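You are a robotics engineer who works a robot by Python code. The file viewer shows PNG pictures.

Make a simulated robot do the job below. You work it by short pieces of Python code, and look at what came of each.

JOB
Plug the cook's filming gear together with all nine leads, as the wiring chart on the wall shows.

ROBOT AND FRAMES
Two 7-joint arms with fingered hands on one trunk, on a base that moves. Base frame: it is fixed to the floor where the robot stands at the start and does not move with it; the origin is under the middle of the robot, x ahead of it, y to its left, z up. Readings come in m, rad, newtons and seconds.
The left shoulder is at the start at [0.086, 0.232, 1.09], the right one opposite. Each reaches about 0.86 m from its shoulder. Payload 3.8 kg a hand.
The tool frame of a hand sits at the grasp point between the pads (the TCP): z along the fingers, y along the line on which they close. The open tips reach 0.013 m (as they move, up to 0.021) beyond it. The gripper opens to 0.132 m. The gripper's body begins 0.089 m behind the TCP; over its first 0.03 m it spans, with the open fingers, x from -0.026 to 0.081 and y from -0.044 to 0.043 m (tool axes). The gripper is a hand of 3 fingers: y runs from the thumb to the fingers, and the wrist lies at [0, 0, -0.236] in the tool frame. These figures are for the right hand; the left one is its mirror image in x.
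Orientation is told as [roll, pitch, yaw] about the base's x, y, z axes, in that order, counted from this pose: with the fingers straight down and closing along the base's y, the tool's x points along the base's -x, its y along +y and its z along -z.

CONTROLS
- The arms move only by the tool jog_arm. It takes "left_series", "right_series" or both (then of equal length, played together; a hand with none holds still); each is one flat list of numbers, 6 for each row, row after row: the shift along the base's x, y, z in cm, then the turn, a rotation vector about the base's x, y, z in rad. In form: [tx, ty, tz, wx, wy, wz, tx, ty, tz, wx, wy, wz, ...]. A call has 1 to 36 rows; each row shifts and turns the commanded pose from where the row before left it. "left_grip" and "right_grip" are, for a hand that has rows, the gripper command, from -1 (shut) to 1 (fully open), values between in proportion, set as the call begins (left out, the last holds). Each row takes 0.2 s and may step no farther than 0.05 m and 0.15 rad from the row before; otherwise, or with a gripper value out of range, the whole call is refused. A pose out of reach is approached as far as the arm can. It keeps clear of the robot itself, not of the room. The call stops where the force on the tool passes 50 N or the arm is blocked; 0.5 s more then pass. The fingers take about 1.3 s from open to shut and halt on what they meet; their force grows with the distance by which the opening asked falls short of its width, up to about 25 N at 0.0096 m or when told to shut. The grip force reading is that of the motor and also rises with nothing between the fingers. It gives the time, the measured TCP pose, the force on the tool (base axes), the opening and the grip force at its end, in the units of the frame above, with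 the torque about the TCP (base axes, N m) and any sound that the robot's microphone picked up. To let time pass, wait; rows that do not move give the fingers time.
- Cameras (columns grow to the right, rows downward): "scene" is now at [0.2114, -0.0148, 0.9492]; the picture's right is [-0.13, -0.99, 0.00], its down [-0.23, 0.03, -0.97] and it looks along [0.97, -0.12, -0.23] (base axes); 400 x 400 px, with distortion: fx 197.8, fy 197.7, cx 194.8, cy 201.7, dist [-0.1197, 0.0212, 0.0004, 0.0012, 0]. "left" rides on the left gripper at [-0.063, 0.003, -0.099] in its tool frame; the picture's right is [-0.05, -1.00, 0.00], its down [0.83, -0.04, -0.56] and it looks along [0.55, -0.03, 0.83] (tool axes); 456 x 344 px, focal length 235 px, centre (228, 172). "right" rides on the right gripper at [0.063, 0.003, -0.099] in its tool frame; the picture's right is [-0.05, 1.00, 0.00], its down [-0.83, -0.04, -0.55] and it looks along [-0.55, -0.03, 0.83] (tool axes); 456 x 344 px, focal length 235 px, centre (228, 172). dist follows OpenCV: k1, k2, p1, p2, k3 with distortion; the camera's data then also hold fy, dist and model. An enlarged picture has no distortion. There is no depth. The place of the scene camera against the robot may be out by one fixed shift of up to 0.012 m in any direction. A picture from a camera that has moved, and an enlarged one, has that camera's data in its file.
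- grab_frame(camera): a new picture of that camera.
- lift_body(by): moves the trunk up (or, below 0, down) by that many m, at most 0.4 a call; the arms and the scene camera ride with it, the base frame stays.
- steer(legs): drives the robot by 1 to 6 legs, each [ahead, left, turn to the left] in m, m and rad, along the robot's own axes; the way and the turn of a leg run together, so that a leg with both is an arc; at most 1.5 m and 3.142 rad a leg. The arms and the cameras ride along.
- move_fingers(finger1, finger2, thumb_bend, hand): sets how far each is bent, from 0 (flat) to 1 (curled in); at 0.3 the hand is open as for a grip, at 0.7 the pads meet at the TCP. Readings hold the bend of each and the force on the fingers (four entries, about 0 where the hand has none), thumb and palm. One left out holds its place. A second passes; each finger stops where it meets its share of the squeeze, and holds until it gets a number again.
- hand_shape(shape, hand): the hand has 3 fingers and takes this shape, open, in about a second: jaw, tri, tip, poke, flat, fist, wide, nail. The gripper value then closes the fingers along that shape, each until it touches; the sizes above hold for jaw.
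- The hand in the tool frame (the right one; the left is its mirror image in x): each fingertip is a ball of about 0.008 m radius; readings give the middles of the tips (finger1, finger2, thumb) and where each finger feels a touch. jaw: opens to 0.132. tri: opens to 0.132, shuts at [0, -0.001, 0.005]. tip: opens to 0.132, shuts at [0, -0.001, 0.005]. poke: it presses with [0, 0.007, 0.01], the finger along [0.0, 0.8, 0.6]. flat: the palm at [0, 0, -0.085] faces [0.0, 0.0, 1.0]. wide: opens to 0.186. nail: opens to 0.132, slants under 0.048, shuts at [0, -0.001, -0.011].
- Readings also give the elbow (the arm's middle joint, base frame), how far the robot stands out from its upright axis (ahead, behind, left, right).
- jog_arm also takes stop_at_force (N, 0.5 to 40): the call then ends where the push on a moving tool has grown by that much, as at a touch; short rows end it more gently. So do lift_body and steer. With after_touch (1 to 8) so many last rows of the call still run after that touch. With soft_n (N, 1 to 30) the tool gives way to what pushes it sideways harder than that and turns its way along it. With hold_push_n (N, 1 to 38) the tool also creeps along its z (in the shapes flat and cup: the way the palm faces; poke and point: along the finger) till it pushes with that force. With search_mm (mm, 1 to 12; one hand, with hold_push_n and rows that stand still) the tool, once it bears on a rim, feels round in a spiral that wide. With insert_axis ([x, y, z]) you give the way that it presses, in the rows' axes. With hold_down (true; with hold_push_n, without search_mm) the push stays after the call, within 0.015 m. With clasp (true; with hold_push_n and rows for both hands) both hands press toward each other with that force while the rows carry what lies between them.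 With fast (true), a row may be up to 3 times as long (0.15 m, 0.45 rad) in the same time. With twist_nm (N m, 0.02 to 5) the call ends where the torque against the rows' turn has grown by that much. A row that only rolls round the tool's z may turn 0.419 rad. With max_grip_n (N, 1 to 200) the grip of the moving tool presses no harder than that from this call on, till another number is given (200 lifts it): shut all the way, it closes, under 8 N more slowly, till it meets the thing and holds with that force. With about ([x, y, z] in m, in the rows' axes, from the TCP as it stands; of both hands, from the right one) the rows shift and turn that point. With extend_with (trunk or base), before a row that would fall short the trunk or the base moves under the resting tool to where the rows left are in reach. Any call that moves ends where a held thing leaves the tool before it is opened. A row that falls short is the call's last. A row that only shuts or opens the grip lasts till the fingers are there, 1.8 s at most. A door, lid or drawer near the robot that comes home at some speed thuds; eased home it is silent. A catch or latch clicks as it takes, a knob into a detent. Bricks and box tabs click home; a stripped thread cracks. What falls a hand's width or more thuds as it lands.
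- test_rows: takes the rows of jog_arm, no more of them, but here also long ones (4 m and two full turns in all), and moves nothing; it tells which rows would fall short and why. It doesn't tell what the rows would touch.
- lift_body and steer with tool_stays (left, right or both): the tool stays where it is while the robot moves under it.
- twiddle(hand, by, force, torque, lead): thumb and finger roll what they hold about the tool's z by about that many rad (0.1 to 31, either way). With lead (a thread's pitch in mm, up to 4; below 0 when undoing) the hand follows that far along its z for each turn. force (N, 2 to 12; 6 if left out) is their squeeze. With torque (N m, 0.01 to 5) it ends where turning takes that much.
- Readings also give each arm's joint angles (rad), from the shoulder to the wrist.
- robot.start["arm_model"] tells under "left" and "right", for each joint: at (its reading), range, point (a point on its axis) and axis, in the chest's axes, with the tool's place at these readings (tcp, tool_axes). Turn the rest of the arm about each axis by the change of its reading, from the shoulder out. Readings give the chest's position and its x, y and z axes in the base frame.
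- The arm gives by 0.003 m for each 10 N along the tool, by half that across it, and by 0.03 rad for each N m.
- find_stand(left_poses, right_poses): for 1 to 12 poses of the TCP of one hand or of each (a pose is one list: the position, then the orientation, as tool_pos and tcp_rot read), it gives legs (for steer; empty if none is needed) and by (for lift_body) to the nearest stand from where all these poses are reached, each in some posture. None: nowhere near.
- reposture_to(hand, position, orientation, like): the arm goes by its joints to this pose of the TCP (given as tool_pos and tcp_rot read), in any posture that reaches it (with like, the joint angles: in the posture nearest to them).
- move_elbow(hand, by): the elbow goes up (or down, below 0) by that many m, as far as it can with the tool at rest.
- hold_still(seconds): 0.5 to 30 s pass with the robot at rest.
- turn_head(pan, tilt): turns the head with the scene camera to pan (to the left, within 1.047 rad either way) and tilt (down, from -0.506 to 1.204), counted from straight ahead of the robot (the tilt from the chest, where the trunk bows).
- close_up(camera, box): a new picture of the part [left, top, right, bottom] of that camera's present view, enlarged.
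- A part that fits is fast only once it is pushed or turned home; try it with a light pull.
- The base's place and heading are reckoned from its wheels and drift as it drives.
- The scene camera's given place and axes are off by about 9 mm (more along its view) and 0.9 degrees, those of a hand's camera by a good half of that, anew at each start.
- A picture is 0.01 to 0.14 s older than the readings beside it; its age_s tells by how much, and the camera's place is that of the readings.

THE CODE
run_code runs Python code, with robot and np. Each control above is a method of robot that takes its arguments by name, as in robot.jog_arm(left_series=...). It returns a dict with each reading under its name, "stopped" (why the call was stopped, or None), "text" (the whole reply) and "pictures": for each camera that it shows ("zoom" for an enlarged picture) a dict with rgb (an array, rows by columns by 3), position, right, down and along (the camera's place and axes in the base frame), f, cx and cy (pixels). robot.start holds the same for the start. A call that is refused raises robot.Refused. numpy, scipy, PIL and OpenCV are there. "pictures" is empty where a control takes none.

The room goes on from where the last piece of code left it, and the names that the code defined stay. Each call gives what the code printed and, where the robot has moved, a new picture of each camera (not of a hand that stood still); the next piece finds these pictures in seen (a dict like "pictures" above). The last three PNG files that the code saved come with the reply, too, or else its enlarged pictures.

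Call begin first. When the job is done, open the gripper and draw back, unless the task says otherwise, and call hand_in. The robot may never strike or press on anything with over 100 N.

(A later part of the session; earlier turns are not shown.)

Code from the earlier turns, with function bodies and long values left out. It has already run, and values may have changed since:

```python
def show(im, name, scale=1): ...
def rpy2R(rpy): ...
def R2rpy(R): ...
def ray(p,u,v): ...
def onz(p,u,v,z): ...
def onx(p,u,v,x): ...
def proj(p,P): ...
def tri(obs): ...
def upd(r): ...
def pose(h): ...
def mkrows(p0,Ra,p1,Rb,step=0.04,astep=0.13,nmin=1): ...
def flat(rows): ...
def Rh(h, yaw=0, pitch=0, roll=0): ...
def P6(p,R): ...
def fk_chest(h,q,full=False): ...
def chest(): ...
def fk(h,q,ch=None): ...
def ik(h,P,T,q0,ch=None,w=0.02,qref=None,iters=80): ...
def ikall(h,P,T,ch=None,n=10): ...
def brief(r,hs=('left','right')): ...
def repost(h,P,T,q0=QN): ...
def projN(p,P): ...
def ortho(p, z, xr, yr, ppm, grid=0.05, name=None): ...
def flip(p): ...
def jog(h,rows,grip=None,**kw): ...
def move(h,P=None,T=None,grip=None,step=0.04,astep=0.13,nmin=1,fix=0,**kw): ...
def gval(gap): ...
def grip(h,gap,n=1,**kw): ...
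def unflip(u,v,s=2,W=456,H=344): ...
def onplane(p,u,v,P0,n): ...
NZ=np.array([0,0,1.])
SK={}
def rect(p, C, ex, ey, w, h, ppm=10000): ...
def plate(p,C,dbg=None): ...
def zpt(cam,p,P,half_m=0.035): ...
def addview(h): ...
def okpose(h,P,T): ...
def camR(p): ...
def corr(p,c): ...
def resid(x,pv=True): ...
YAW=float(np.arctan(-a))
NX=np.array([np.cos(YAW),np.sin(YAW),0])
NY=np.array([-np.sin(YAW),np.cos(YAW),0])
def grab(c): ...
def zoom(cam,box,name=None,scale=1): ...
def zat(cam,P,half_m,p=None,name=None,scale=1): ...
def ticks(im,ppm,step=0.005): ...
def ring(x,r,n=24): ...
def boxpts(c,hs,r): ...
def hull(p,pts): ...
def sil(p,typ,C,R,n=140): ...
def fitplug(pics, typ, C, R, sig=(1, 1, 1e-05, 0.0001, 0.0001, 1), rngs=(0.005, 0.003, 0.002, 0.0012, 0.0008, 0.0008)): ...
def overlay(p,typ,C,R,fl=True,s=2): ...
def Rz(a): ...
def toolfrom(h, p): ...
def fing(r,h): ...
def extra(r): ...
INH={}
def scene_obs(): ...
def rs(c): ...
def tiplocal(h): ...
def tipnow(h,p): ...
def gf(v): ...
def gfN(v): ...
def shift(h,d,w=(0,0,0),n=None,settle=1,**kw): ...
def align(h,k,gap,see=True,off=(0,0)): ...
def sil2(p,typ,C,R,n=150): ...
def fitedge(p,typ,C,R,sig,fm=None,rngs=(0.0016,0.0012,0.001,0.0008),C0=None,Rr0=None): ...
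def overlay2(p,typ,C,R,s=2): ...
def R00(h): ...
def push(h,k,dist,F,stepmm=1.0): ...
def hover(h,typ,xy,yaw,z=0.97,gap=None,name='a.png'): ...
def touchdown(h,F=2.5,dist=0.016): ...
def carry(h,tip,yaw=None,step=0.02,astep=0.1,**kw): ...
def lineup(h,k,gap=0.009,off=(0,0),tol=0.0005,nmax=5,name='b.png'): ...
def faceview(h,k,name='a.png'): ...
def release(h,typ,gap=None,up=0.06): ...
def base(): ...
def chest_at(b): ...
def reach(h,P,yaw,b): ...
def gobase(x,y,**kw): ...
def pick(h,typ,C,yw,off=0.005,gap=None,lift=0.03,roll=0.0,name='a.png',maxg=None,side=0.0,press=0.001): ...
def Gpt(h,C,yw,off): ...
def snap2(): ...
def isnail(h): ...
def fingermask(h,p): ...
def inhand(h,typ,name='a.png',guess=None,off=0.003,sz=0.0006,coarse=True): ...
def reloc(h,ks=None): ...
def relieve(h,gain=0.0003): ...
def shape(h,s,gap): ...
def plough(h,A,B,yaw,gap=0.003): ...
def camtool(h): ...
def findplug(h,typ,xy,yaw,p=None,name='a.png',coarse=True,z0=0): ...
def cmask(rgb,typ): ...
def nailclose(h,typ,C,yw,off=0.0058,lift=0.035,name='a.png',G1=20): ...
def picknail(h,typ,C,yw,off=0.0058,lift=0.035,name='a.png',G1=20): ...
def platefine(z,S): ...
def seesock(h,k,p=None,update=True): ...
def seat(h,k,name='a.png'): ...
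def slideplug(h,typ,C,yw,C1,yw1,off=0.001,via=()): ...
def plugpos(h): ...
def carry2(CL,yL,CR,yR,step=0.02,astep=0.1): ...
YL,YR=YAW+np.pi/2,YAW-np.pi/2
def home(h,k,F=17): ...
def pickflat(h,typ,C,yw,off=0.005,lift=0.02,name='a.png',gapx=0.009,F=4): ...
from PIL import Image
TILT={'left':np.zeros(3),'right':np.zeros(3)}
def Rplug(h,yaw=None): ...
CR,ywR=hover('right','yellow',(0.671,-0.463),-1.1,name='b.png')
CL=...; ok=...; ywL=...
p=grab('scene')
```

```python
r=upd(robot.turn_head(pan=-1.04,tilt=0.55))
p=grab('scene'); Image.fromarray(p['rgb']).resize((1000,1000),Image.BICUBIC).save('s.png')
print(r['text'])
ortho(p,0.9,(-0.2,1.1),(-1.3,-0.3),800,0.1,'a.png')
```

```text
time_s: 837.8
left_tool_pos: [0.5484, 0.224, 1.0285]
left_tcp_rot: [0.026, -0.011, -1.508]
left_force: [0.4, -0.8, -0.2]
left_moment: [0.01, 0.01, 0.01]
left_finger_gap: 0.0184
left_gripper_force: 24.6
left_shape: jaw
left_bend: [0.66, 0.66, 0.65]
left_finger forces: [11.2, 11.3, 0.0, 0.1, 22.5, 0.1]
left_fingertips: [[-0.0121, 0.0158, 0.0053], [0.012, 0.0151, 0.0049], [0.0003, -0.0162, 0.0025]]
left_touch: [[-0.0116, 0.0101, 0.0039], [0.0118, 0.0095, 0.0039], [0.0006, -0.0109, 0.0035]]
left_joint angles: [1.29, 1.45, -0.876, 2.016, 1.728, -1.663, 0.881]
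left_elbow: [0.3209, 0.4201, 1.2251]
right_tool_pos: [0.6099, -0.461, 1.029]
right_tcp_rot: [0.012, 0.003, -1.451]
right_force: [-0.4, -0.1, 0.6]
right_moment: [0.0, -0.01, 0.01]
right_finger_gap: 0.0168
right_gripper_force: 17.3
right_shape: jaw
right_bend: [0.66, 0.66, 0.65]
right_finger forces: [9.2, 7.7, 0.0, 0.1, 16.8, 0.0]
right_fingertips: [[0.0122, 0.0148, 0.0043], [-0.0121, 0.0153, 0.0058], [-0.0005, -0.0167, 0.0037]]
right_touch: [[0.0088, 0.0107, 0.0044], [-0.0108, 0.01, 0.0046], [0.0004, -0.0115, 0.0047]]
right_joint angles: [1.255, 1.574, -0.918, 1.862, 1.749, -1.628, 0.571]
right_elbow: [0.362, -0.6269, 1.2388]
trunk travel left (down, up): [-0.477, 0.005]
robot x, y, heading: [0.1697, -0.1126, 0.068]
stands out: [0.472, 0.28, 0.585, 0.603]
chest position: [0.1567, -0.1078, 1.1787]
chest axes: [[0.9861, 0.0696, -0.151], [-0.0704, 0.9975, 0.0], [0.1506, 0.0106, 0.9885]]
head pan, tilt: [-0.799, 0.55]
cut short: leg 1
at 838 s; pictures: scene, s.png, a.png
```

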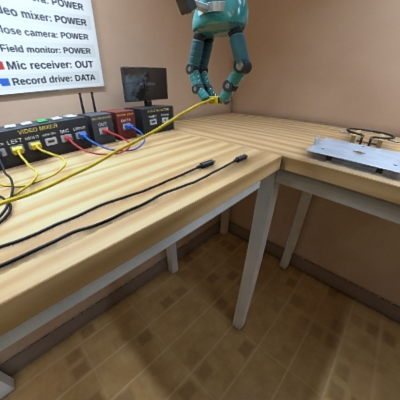

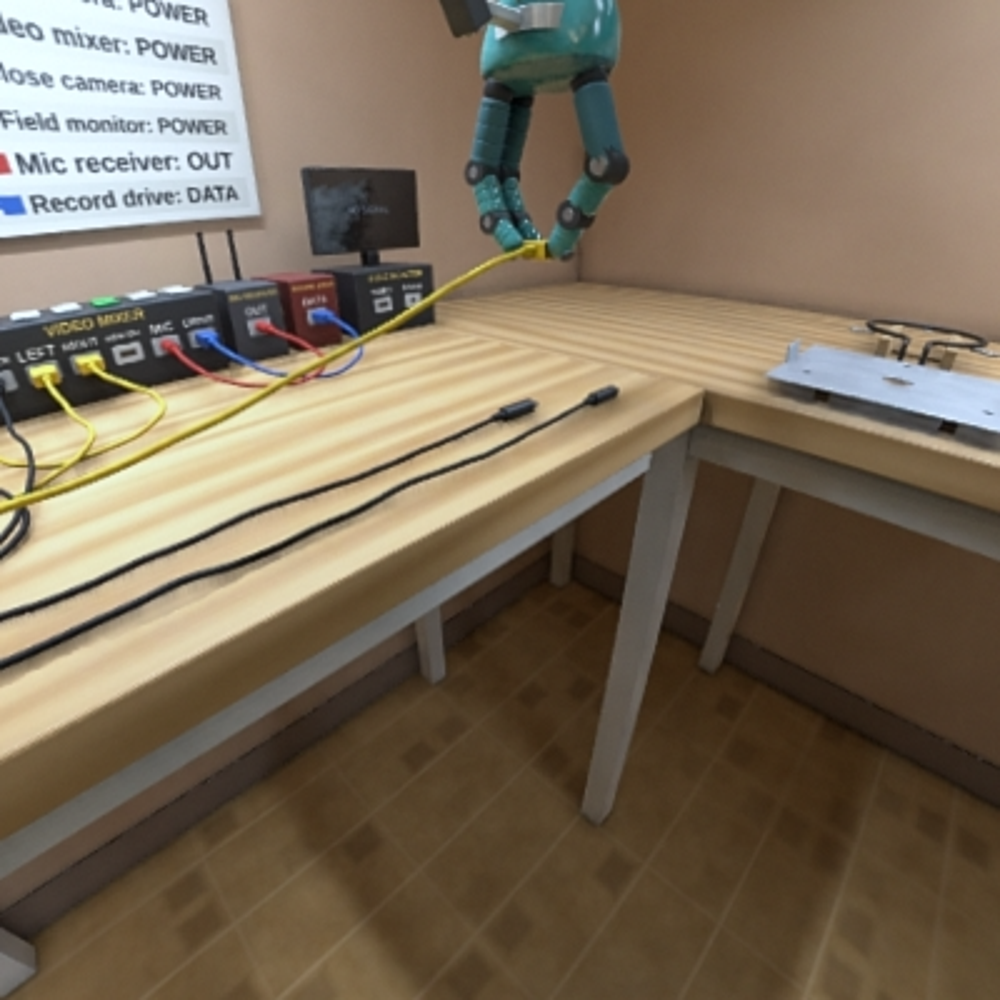

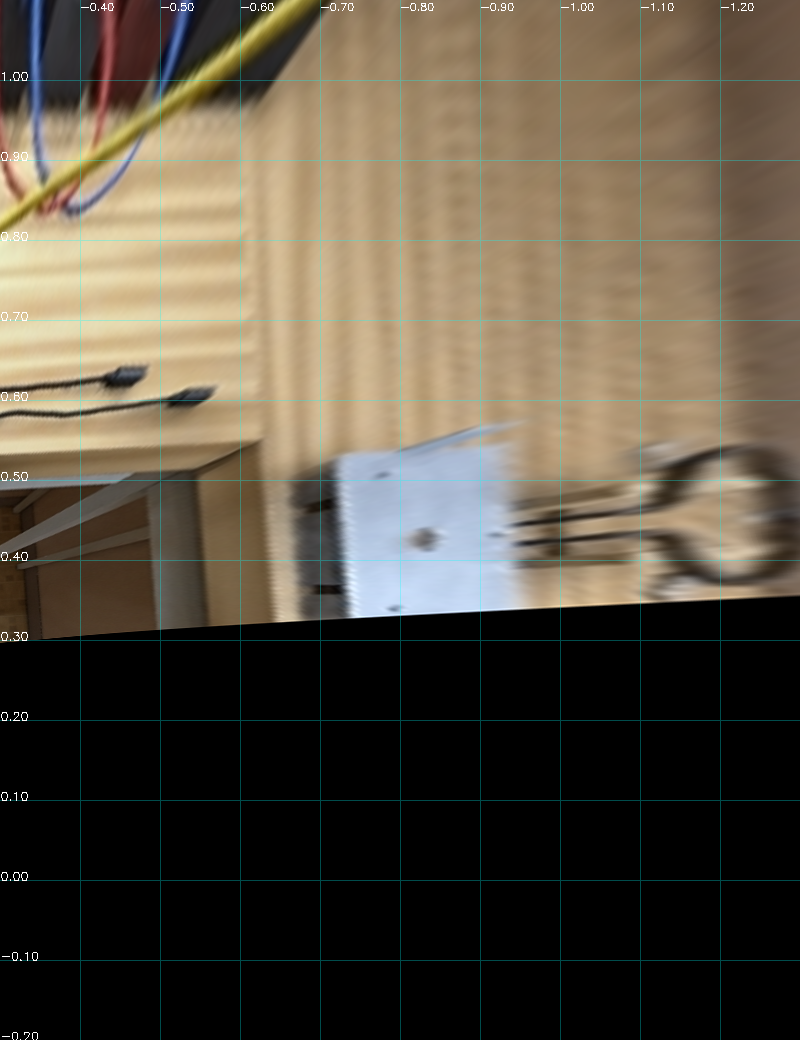

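```python
r=upd(robot.turn_head(pan=0,tilt=0.45))
def tcpfor(k,ins=0.0): return SK[k]-NX*(0.021-ins)+NZ*0.008
for b in ([0.32,-0.23,YAW],[0.32,-0.27,YAW],[0.32,-0.30,YAW],[0.30,-0.23,YAW-0.15],[0.30,-0.23,YAW-0.3],[0.30,-0.2,YAW-0.3],[0.28,-0.2,YAW-0.45],[0.30,-0.27,YAW-0.15]):
    o=[]
    for hh,k in(('left','MM'),('right','FV')):
        e,m,q=reach(hh,tcpfor(k,0.004),YAW,np.array(b));o.append((hh,round(e,4),round(m,2),np.round(q,2)))
    print(np.round(b,2),o)
print(robot.start['text'][:1500])
```

```text
[ 0.32 -0.23  0.07] [('left', np.float64(0.02), np.float64(0.34), array([ 1.66,  0.05, -0.71,  0.44,  0.96, -1.66, -0.94])), ('right', np.float64(0.0), np.float64(0.25), array([ 1.34,  0.8 , -0.68,  0.83,  1.14, -1.76, -1.37]))]
[ 0.32 -0.27  0.07] [('left', np.float64(0.0039), np.float64(0.08), array([ 1.76, -0.  , -0.47,  0.12,  0.75, -1.59, -1.15])), ('right', np.float64(0.0), np.float64(0.25), array([ 1.36,  0.76, -0.72,  0.87,  1.16, -1.76, -1.28]))]
[ 0.32 -0.3   0.07] [('left', np.float64(0.0), np.float64(0.31), array([ 1.63,  0.13, -0.6 ,  0.42,  0.88, -1.7 , -1.06])), ('right', np.float64(0.0), np.float64(0.25), array([ 1.38,  0.72, -0.75,  0.88,  1.16, -1.76, -1.23]))]
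[ 0.3  -0.23 -0.08] [('left', np.float64(0.0013), np.float64(0.15), array([ 1.71,  0.1 , -0.46,  0.19,  0.75, -1.62, -1.06])), ('right', np.float64(0.0238), np.float64(0.35), array([ 1.56,  0.49, -0.71,  0.39,  1.01, -1.65, -1.58]))]
[ 0.3  -0.23 -0.23] [('left', np.float64(0.0), np.float64(0.25), array([ 1.47,  0.49, -0.79,  0.85,  1.14, -1.75, -0.72])), ('right', np.float64(0.0566), np.float64(0.36), array([ 1.63,  0.37, -0.95,  0.39,  1.19, -1.6 , -1.55]))]
[ 0.3  -0.2  -0.23] [('left', np.float64(0.0), np.float64(0.26), array([ 1.51,  0.39, -0.74,  0.72,  1.06, -1.75, -0.75])), ('right', np.float64(0.0602), np.float64(0.36), array([ 1.62,  0.41, -0.96,  0.39,  1.2 , -1.59, -1.6 ]))]
[ 0.28 -0.2  -0.38] [('left', np.float64(0.0), np.float64(0.25), array([ 1.42,  0.62, -0.77,  0.9 ,  1.16, -1.76, -0.66])), ('right', np.float64(0.1113), np.float64(0.36), array([ 1.67,  0.28, -1.06,  0.39,  1.25, -1.54, -1.59]))]
[ 0.3  -0.27 -0.08] [('left', np.float64(0.0), np.float64(0.28), array([ 1.56,  0.29, -0.68,  0.58,  0.97, -1.73, -0.94])), ('right', np.float64(0.0207), np.float64(0.35), array([ 1.57,  0.43, -0.68,  0.39,  0.97, -1.66, -1.52]))]
time_s: 0.0
left_tool_pos: [0.4721, 0.0494, 1.1409]
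left_tcp_rot: [0.0, 0.0, -0.001]
left_force: [0.1, -0.4, -0.2]
left_moment: [-0.04, 0.0, 0.01]
left_finger_gap: 0.1319
left_gripper_force: 0.0
left_shape: jaw
left_bend: [0.3, 0.3, 0.3]
left_finger forces: [0.0, 0.1, 0.1, 0.0, 0.0, 0.0]
left_fingertips: [[-0.0116, 0.074, 0.0052], [0.0119, 0.0738, 0.0058], [-0.0003, -0.0748, 0.0038]]
left_joint angles: [2.429, 0.817, -1.107, 1.388, -1.155, 2.011, -0.309]
left_elbow: [0.3659, 0.2953, 1.2421]
right_tool_pos: [0.3466, -0.3342, 1.231]
right_tcp_rot: [-0.001, -0.003, -0.002]
right_force: [-0.2, 0.3, 0.2]
right_moment: [-0.03, -0.03, 0.01]
right_finger_gap: 0.1319
right_gripper_force: 0.1
right_shape: jaw
right_bend: [0.3, 0.3, 0.3]
right_finger forces: [0.0, 0.0, 0.1, 0.0, 0.0, 0.0]
right_fingertips: [[0.0116, 0.0737, 0.0048], [-0.0115, 0.0732, 0.0051], [0.0001, -0.0753, 0.0035]]
right_joint angles: [0.576, 2.482, 0.442, 1.477, -0.635, 2.005, 2.033]
right_elbow: [0.1067, -0.4332, 1.3182]
trunk travel left (down, up): [-0.375, 0.107]
robot x, y, heading: [-0.001, 0.0013, -0.003]
stands out: [0.559, 0.28, 0.367, 0.513]
chest position: [0.0406, 0.0005, 1.0744]
chest axes: [[0.8929, 0.0, -0.4503], [0.0, 1.0, 0.0], [0.4503, 0.0, 0.8929]]
head pan, tilt: [-0.127, 0.232]
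at 839 s; pictures: scene
```

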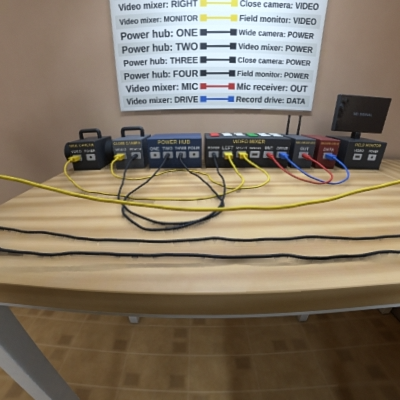

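```python
r=upd(robot.turn_head(pan=-0.3,tilt=1.2))
p=grab('scene'); Image.fromarray(p['rgb']).resize((1000,1000),Image.BICUBIC).save('s.png')
print(r['head pan, tilt'],p['position'])
ortho(p,0.0,(-0.2,1.0),(-0.8,0.5),700,0.1,'a.png')
r=upd(robot.turn_head(pan=0,tilt=0.45))
```

```text
[-0.302, 0.998] [ 0.3579 -0.1299  0.9987]
at 842 s; pictures: scene, s.png, a.png
```

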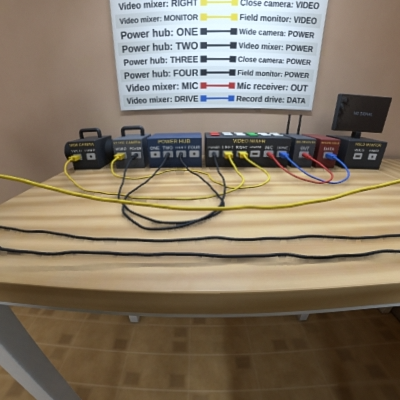

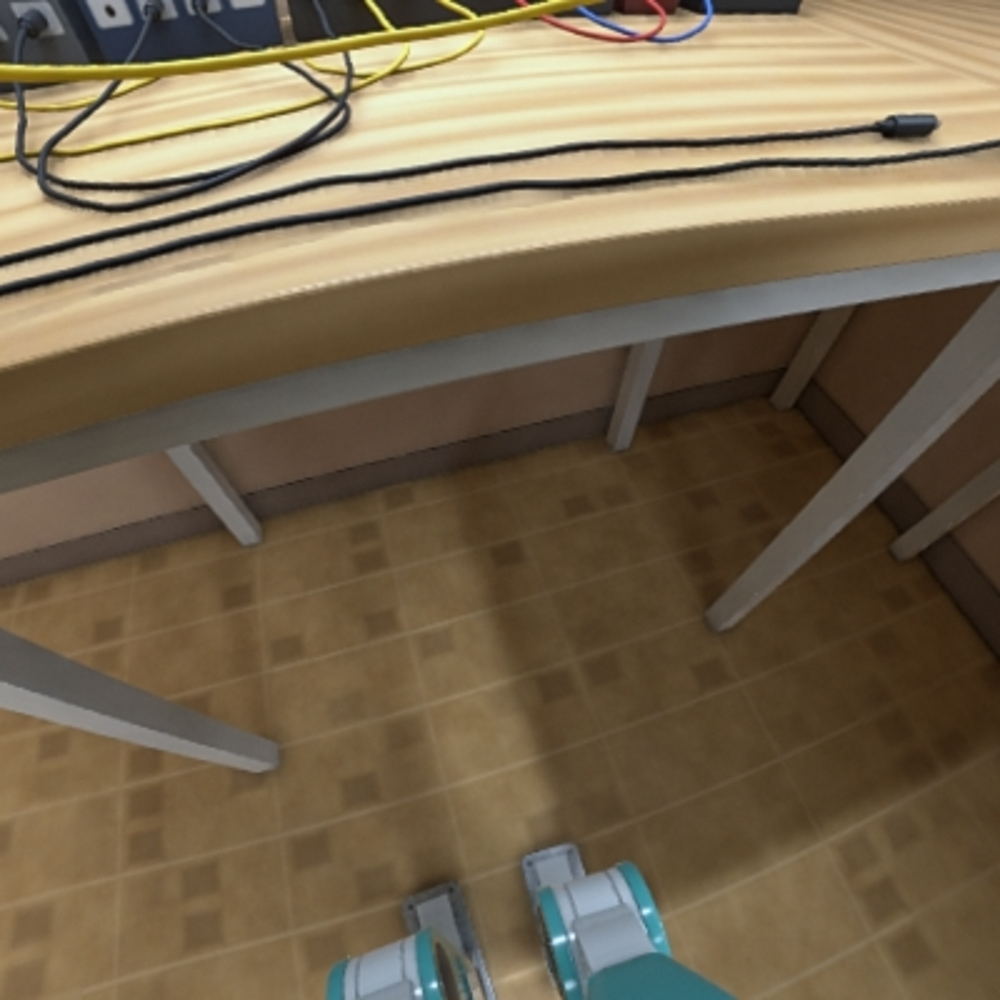

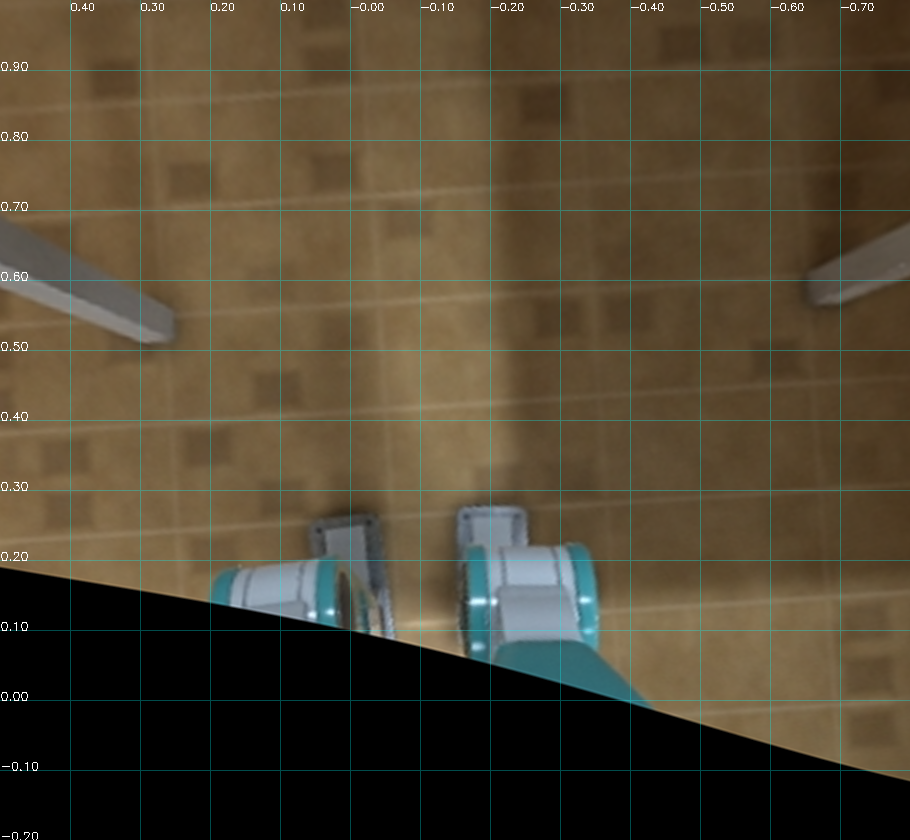

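```python
for b in ([0.32,-0.33,YAW],[0.32,-0.35,YAW],[0.32,-0.33,YAW-0.08]):
    o=[]
    for hh,k in(('left','MM'),('right','FV')):
        e,m,q=reach(hh,tcpfor(k,0.004),YAW,np.array(b));o.append((hh,round(e,4),round(m,2),np.round(q,2)))
    print(np.round(b,2),o)
r=carry2([0.62,0.27,1.02],YL,[0.67,-0.42,1.02],YR)
gobase(0.31,-0.31)
print(plugpos('left'),plugpos('right'))
r=carry2([0.79,0.03,0.99],YL-0.2,[0.84,-0.58,0.98],-0.7)
p=grab('scene'); Image.fromarray(p['rgb']).resize((1000,1000),Image.BICUBIC).save('s.png')
```

```text
[ 0.32 -0.33  0.07] [('left', np.float64(0.0), np.float64(0.28), array([ 1.58,  0.24, -0.69,  0.57,  0.98, -1.73, -1.03])), ('right', np.float64(0.0), np.float64(0.25), array([ 1.41,  0.67, -0.76,  0.88,  1.16, -1.75, -1.18]))]
[ 0.32 -0.35  0.07] [('left', np.float64(0.0), np.float64(0.27), array([ 1.55,  0.3 , -0.73,  0.64,  1.02, -1.73, -1.03])), ('right', np.float64(0.0), np.float64(0.25), array([ 1.42,  0.63, -0.77,  0.87,  1.16, -1.75, -1.15]))]
[ 0.32 -0.33 -0.01] [('left', np.float64(0.0), np.float64(0.26), array([ 1.5 ,  0.42, -0.81,  0.82,  1.13, -1.75, -0.89])), ('right', np.float64(0.0), np.float64(0.27), array([ 1.48,  0.5 , -0.7 ,  0.67,  1.04, -1.74, -1.29]))]
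left [0.621 0.269 1.021] err 0.0016 F [-0.1, 0.5, -0.2] gap 0.0174 25.0 q [ 1.33  1.33 -0.91  1.67  1.64 -1.71  0.65]
right [ 0.671 -0.421  1.018] err 0.0021 F [0.2, 1.0, 0.1] gap 0.0168 17.4 q [ 1.38  1.33 -0.98  1.65  1.67 -1.69  0.6 ]
span 0.6917197639652766
base [0.306, -0.3004, 0.075] None
[0.7627 0.0759 1.0212] [ 0.813  -0.6138  1.0181]
left [0.789 0.031 0.987] err 0.0029 F [0.2, -0.9, 0.2] gap 0.0174 24.7 q [ 1.34  1.18 -0.95  1.62  1.57 -1.68  0.53]
right [ 0.84  -0.579  0.981] err 0.0019 F [0.1, 0.5, -0.6] gap 0.0168 17.8 q [ 1.35  1.19 -1.    1.56  1.59 -1.66 -0.18]
span 0.6116884165334948
at 849 s; pictures: scene, right, left, s.png
```

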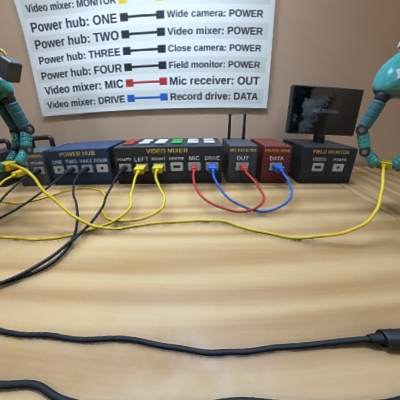

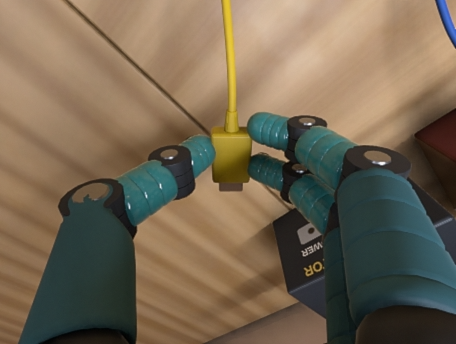

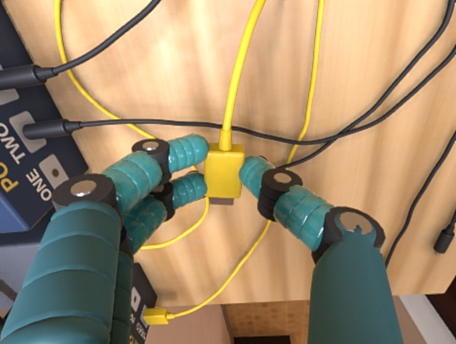

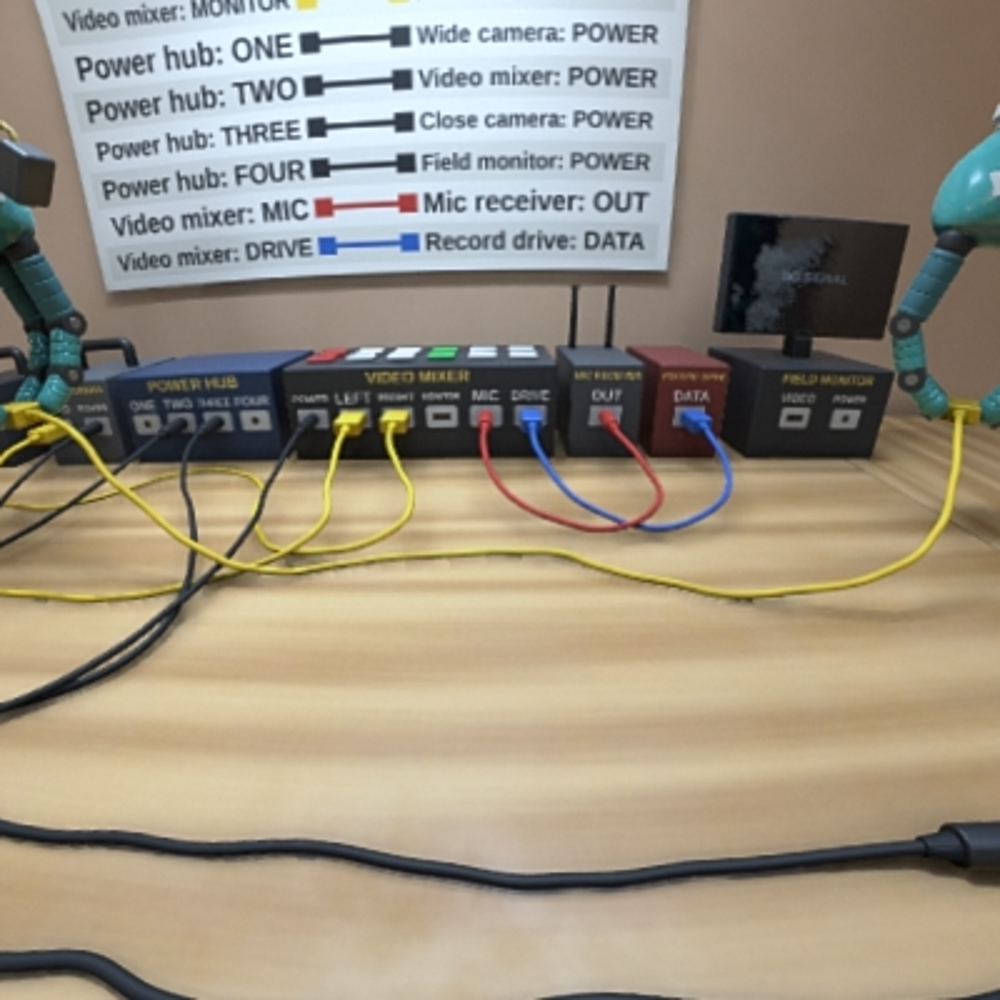

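```python
gobase(0.32,-0.335)
r=carry2([0.81,-0.03,0.985],YL-0.3,[0.86,-0.55,0.965],YAW-0.1)
h='right'
carry(h,SK['FV']-NX*0.075+NZ*0.012)
p=reloc(h)
inhand(h,'yellow',guess=INH[h][1:],coarse=False,off=0.005)
p=grab(h);Image.fromarray(p['rgb']).resize((912,688),Image.BICUBIC).save('b.png')
zat('scene',SK['FV']+NZ*0.07-NX*0.02,0.17,name='s.png',scale=2)
print(base())
```

```text
base [0.326, -0.3391, 0.07] None
left [ 0.809 -0.027  0.986] err 0.0032 F [-0.5, 0.7, -0.7] gap 0.0174 25.1 q [ 1.35  1.13 -0.96  1.61  1.56 -1.68  0.46]
right [ 0.86  -0.547  0.968] err 0.0039 F [1.1, -0.6, -0.9] gap 0.0168 17.3 q [ 1.39  1.04 -1.02  1.54  1.54 -1.67 -0.73]
span 0.5229666640993627
carry [ 0.864 -0.542  0.958] F [-0.4, 0.5, -0.5] gap 0.0168 q [ 1.38  1.   -1.03  1.48  1.52 -1.65 -0.86]
reloc [('FV', [-2.3, 1.0]), ('FP', [-2.4, 0.1])]
in hand yellow [-0.0058 -0.0017  0.0085] roll,pitch,yaw [-0.025   0.0068 -0.0475] {'n': 114, 'rms': 0.08, 'sd': array([0.0002, 0.0001, 0.0005, 0.0258, 0.0133, 0.0044])}
[ 0.3258 -0.3394  0.07  ]
at 853 s; pictures: scene, right, left, a.png, b.png, s.png
```

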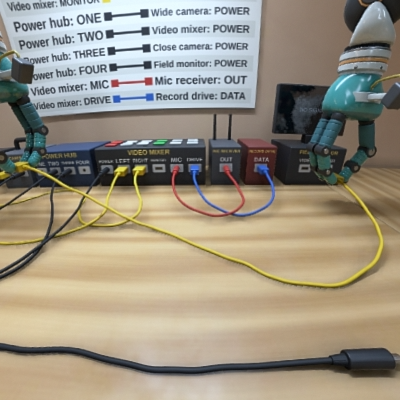

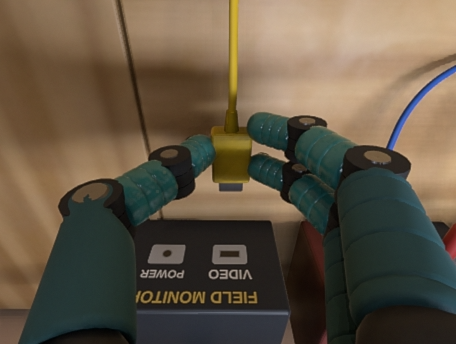

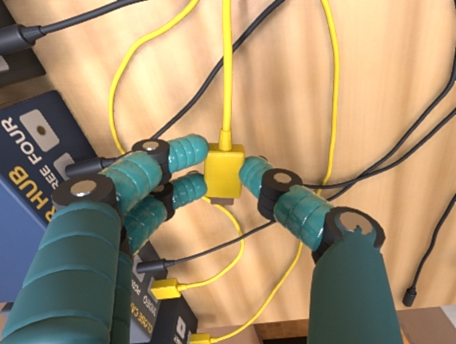

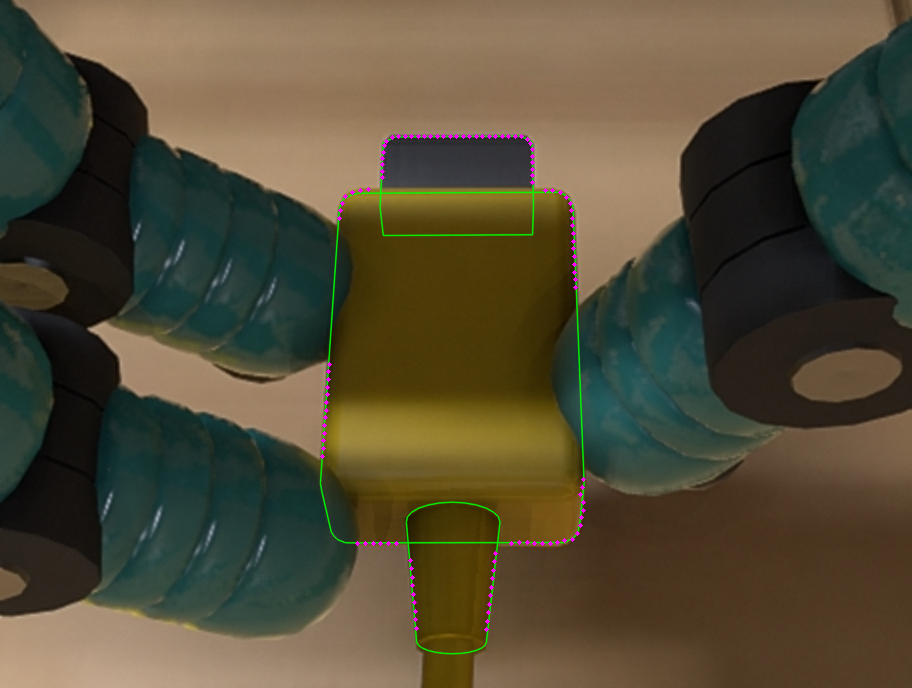

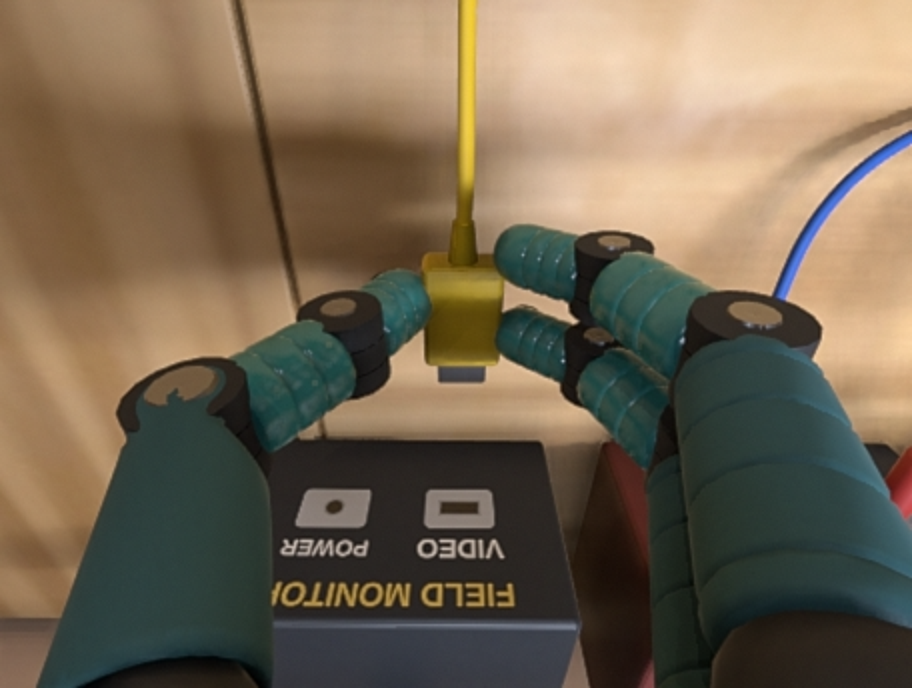

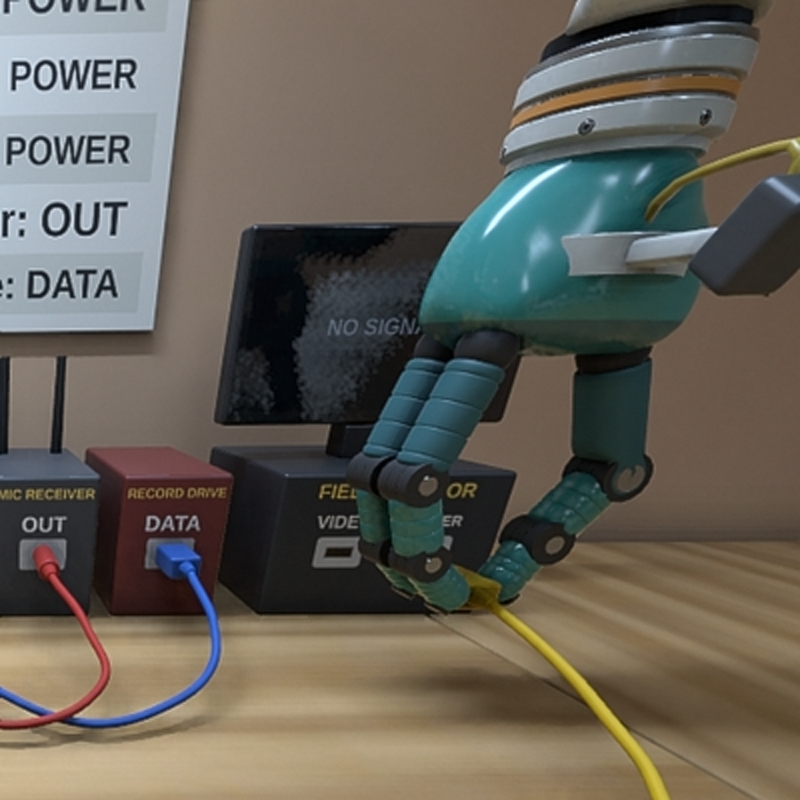

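```python
carry(h,SK['FV']-NX*0.027,stop_at_force=8)
lineup(h,'FV',gap=0.016)
push(h,'FV',0.023,3.5)
faceview(h,'FV')
```

```text
carry [ 0.912 -0.541  0.948] F [0.1, 0.7, -0.5] gap 0.0168 q [ 1.41  0.89 -1.05  1.23  1.48 -1.62 -1.  ]
socket FV shift [0.3 0.7] w 27.91 h 18.59 w0 27.68 dz 0.7
  err [-10.   -0.9   0.3] ang [ 0.0019  0.0007 -0.0015]
socket FV shift [-1.2 -1.5] w 27.47 h 18.30 w0 27.67 dz -0.6
  err [ 0.4 -0.  -1.2] ang [-0.0044  0.0016 -0.0007]
socket FV shift [0.4 1.1] w 27.56 h 18.30 w0 27.66 dz -0.3
  err [0.3 0.  0.2] ang [-0.0042  0.0015  0.0005]
push: tip-socket [1.4 1.5 0.3] F [-0.8  0.5  0.2] M [0.0, 0.03, 0.01] ff [13.0, 10.6, 0.0, 0.1, 23.7, 0.0]
 >> stopped in row 21 (right hand): the force on the tool changed by as much as was asked; the commanded pose now lies on the row's line, as far along as the tool got
at 861 s; pictures: scene, right, b.png, a.png
```

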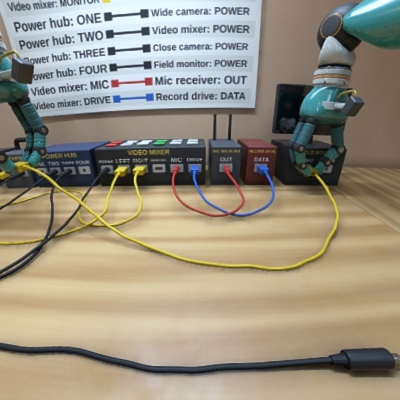

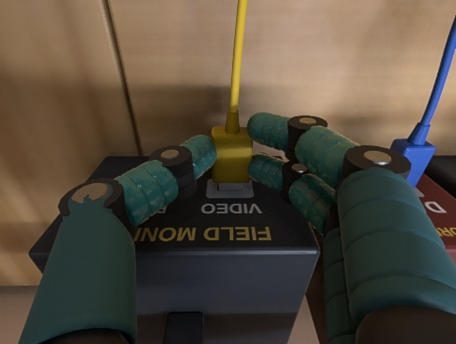

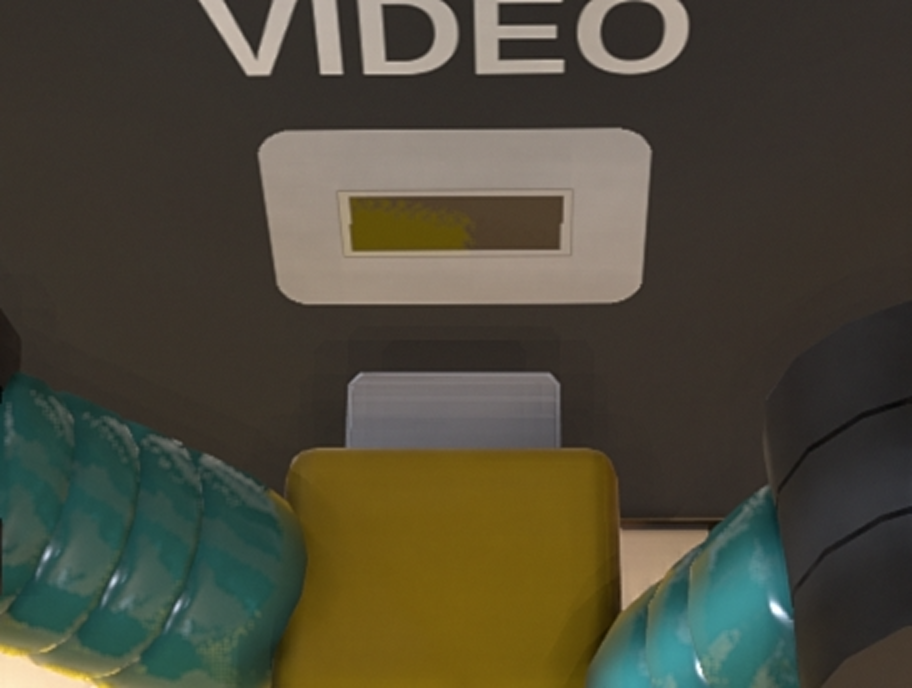

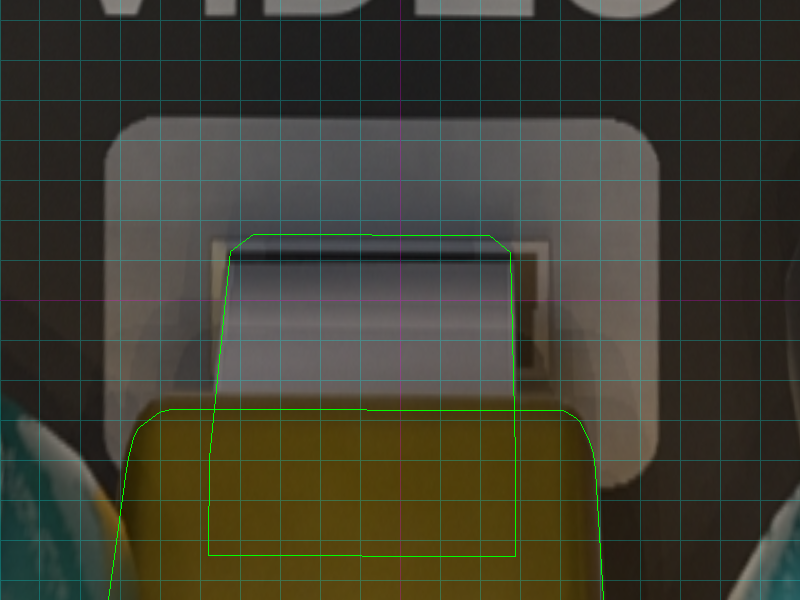

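```python
shift(h,-NY*0.0004,settle=1)
ok=home(h,'FV');print(ok)
if ok: r=push(h,'FV',0.007,12)
faceview(h,'FV',name='b.png')
```

```text
side load [-0.7  0.2  0.7]
push: tip-socket [8.4 0.  0.4] F [-4.3  0.1 -0.3] M [-0.03, 0.03, 0.04] ff [12.9, 12.0, 0.0, 0.0, 24.0, 0.1]
 >> heard: snap | stopped in row 14 (right hand): the force on the tool changed by as much as was asked; the commanded pose now lies on the row's line, as far along as the tool got
True
push: tip-socket [ 7.4  0.3 -0.2] F [-5.4  0.2  0.1] M [0.04, 0.0, 0.04] ff [12.7, 12.4, 0.0, 0.1, 24.0, 0.0]
 >> stopped in row 7 (right hand): the force on the tool changed by as much as was asked; the commanded pose now lies on the row's line, as far along as the tool got
at 868 s; pictures: scene, right, b.png
```

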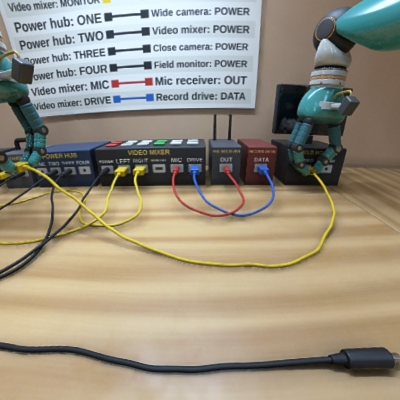

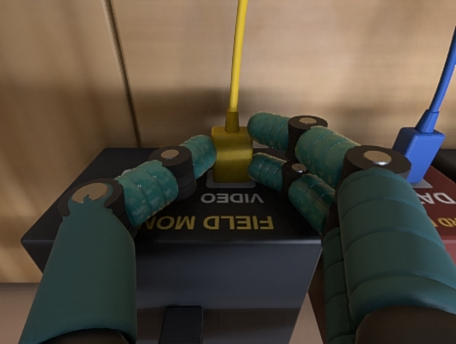

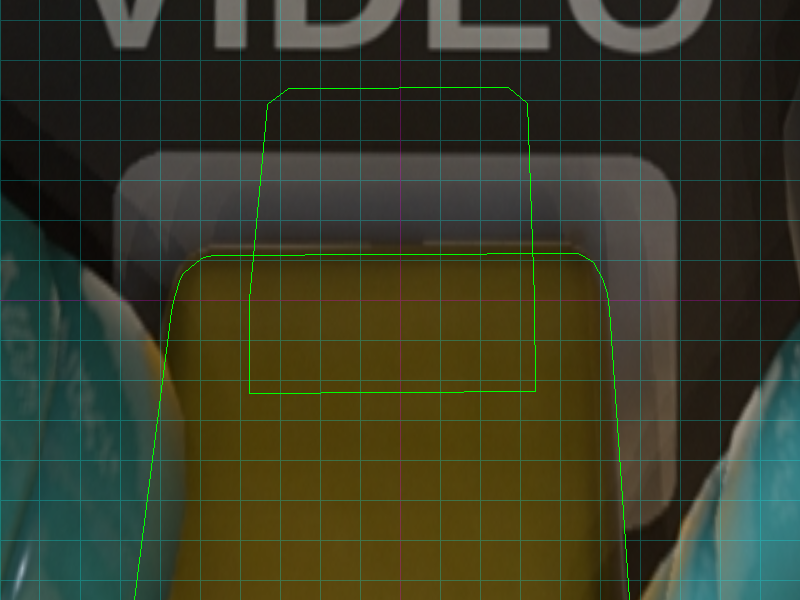

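```python
release(h,'yellow',gap=0.028)
faceview(h,'FV',name='c.png')
r=move('right',[0.80,-0.58,1.05],Rh('right',YAW))
h='left'
carry(h,[0.84,-0.07,0.985],yaw=0.7)
carry(h,[0.865,-0.16,0.98],yaw=YAW+0.1)
carry(h,SK['MM']-NX*0.068+NZ*0.022)
p=reloc(h)
inhand(h,'yellow',guess=INH[h][1:],coarse=False,off=0.006)
p=grab('scene'); Image.fromarray(p['rgb']).resize((1000,1000),Image.BICUBIC).save('s.png')
```

```text
gap 0.0268 gf 0.1 ff [0.0, 0.0, 0.1, 0.0, 0.0, 0.1] tips [[0.0116, 0.022, 0.0062], [-0.0123, 0.0217, 0.0067], [0.0, -0.0226, 0.0039]] F [-0.9, 0.3, -0.1]
 gap 0.0256 gf 0.0 ff [0.1, 0.0, 0.0, 0.0, 0.1, 0.1] tips [[0.0116, 0.022, 0.0062], [-0.0123, 0.0217, 0.0067], [0.0, -0.0231, 0.0047]] F [0.5, -0.8, -0.1]
carry [ 0.814 -0.089  0.995] F [-0.6, 0.2, -0.2] gap 0.0174 q [ 1.4   1.   -0.97  1.58  1.54 -1.72 -0.08]
carry [ 0.835 -0.163  0.987] F [0.3, 0.8, 0.1] gap 0.0173 q [ 1.48  0.79 -1.02  1.44  1.5  -1.72 -0.53]
carry [ 0.849 -0.231  0.969] F [-0.4, -0.5, -0.6] gap 0.0173 q [ 1.54  0.61 -1.08  1.31  1.48 -1.68 -0.58]
reloc [('H4', [3.1, 5.8]), ('MM', [1.9, 2.7])]
in hand yellow [0.0069 0.0008 0.0081] roll,pitch,yaw [ 0.0114 -0.0133  0.0036] {'n': 100, 'rms': 0.08, 'sd': array([0.0003, 0.0001, 0.0005, 0.0253, 0.0129, 0.0046])}
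at 879 s; pictures: scene, right, left, c.png, a.png, s.png
```

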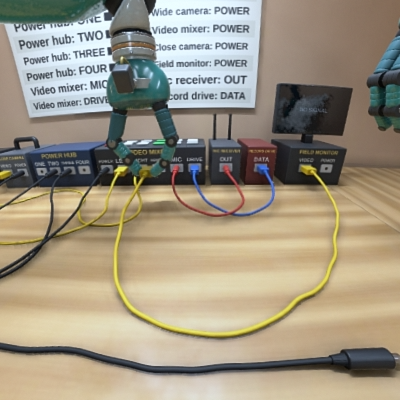

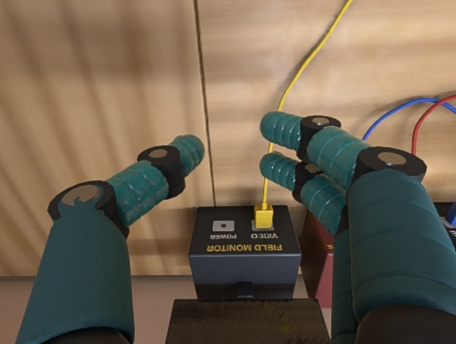

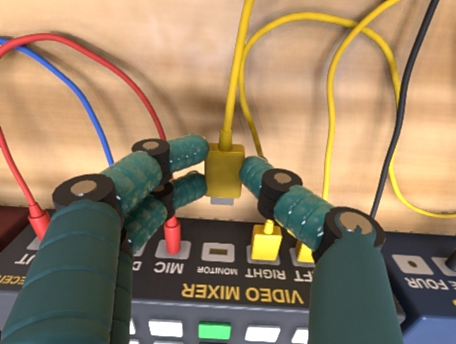

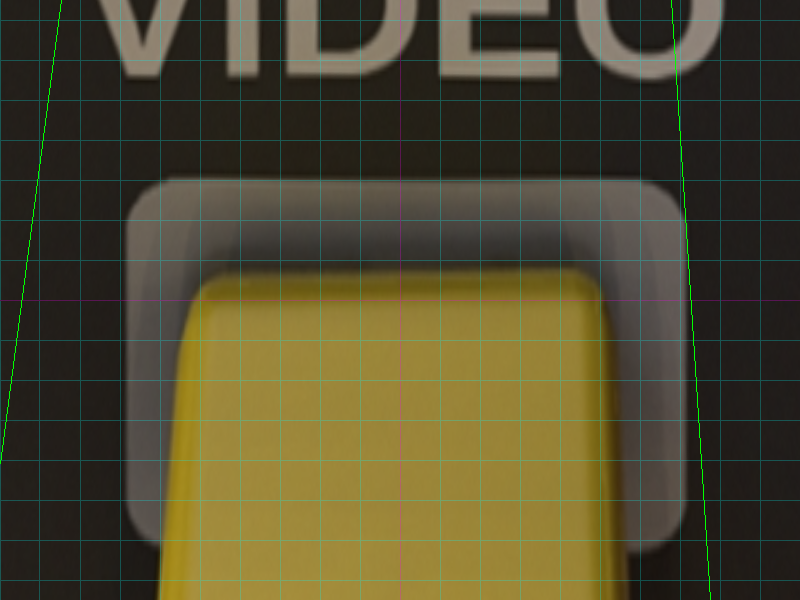

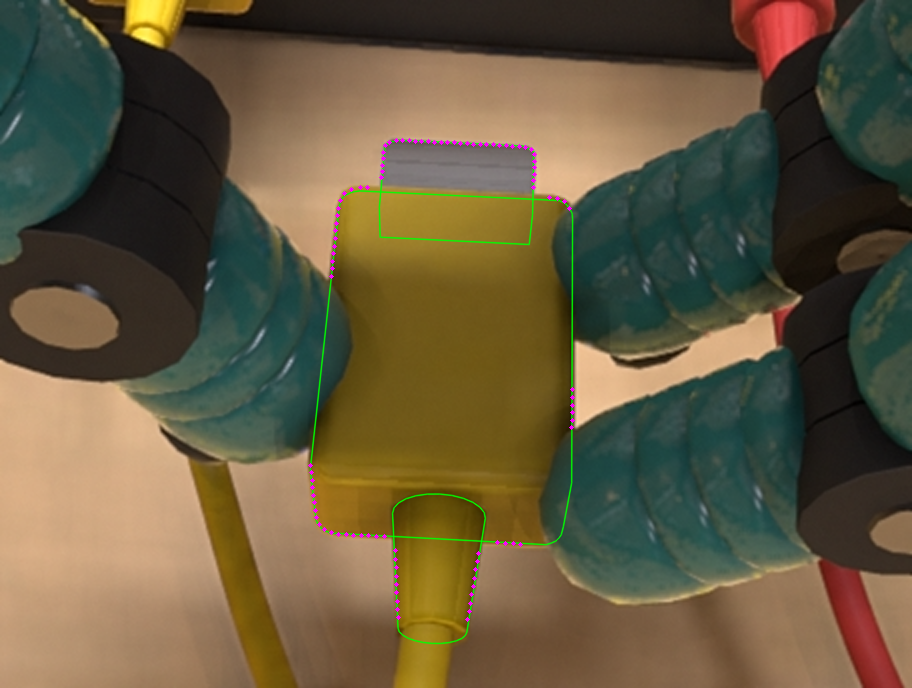

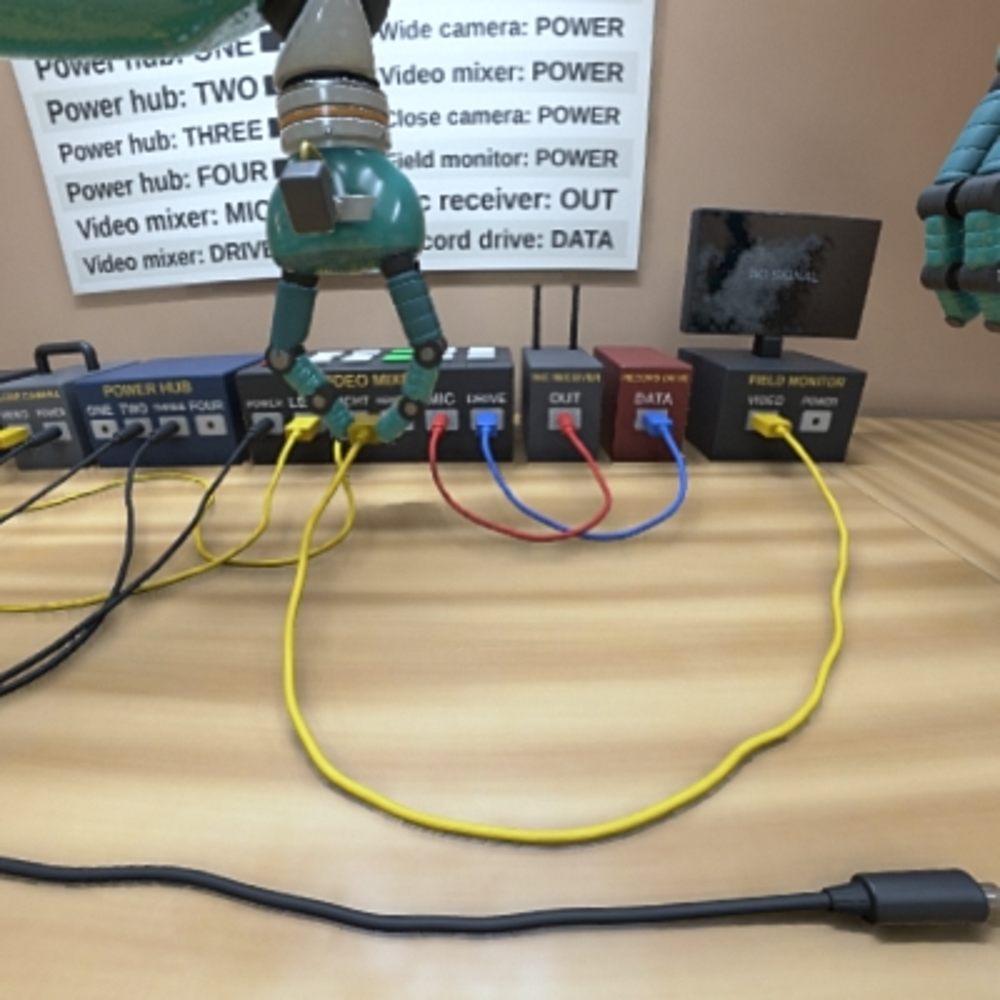

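```python
TILT[h]=np.array([0,0.025,0])
carry(h,SK['MM']-NX*0.04+NZ*0.006)
carry(h,SK['MM']-NX*0.028)
lineup(h,'MM',gap=0.017)
push(h,'MM',0.024,3.5)
faceview(h,'MM')
zat('scene',SK['MM']-NX*0.03,0.06,name='s.png')
```

```text
carry [ 0.876 -0.225  0.953] F [0.4, 0.2, -0.6] gap 0.0173 q [ 1.56  0.53 -1.09  1.09  1.46 -1.67 -0.73]
carry [ 0.892 -0.222  0.947] F [-0.4, -0.6, -0.7] gap 0.0173 q [ 1.57  0.48 -1.1   0.96  1.45 -1.66 -0.8 ]
socket MM shift [-1.6 -2. ] w 27.36 h 18.39 w0 27.62 dz -0.8
  err [-10.9   5.6  -1.3] ang [-0.0034 -0.0069 -0.0053]
socket MM shift [ 0.4 -2.1] w 27.73 h 18.66 w0 27.62 dz 0.4
  err [ 0.3 -0.3 -0.3] ang [-0.0027 -0.0073 -0.0044]
push: tip-socket [ 2.3  0.6 -0.2] F [-0.3 -0.2 -1. ] M [0.01, 0.03, 0.0] ff [11.4, 11.5, 0.0, 0.1, 22.7, 0.1]
 >> stopped in row 21 (left hand): the force on the tool changed by as much as was asked; the commanded pose now lies on the row's line, as far along as the tool got
at 886 s; pictures: scene, left, b.png, a.png, s.png
```

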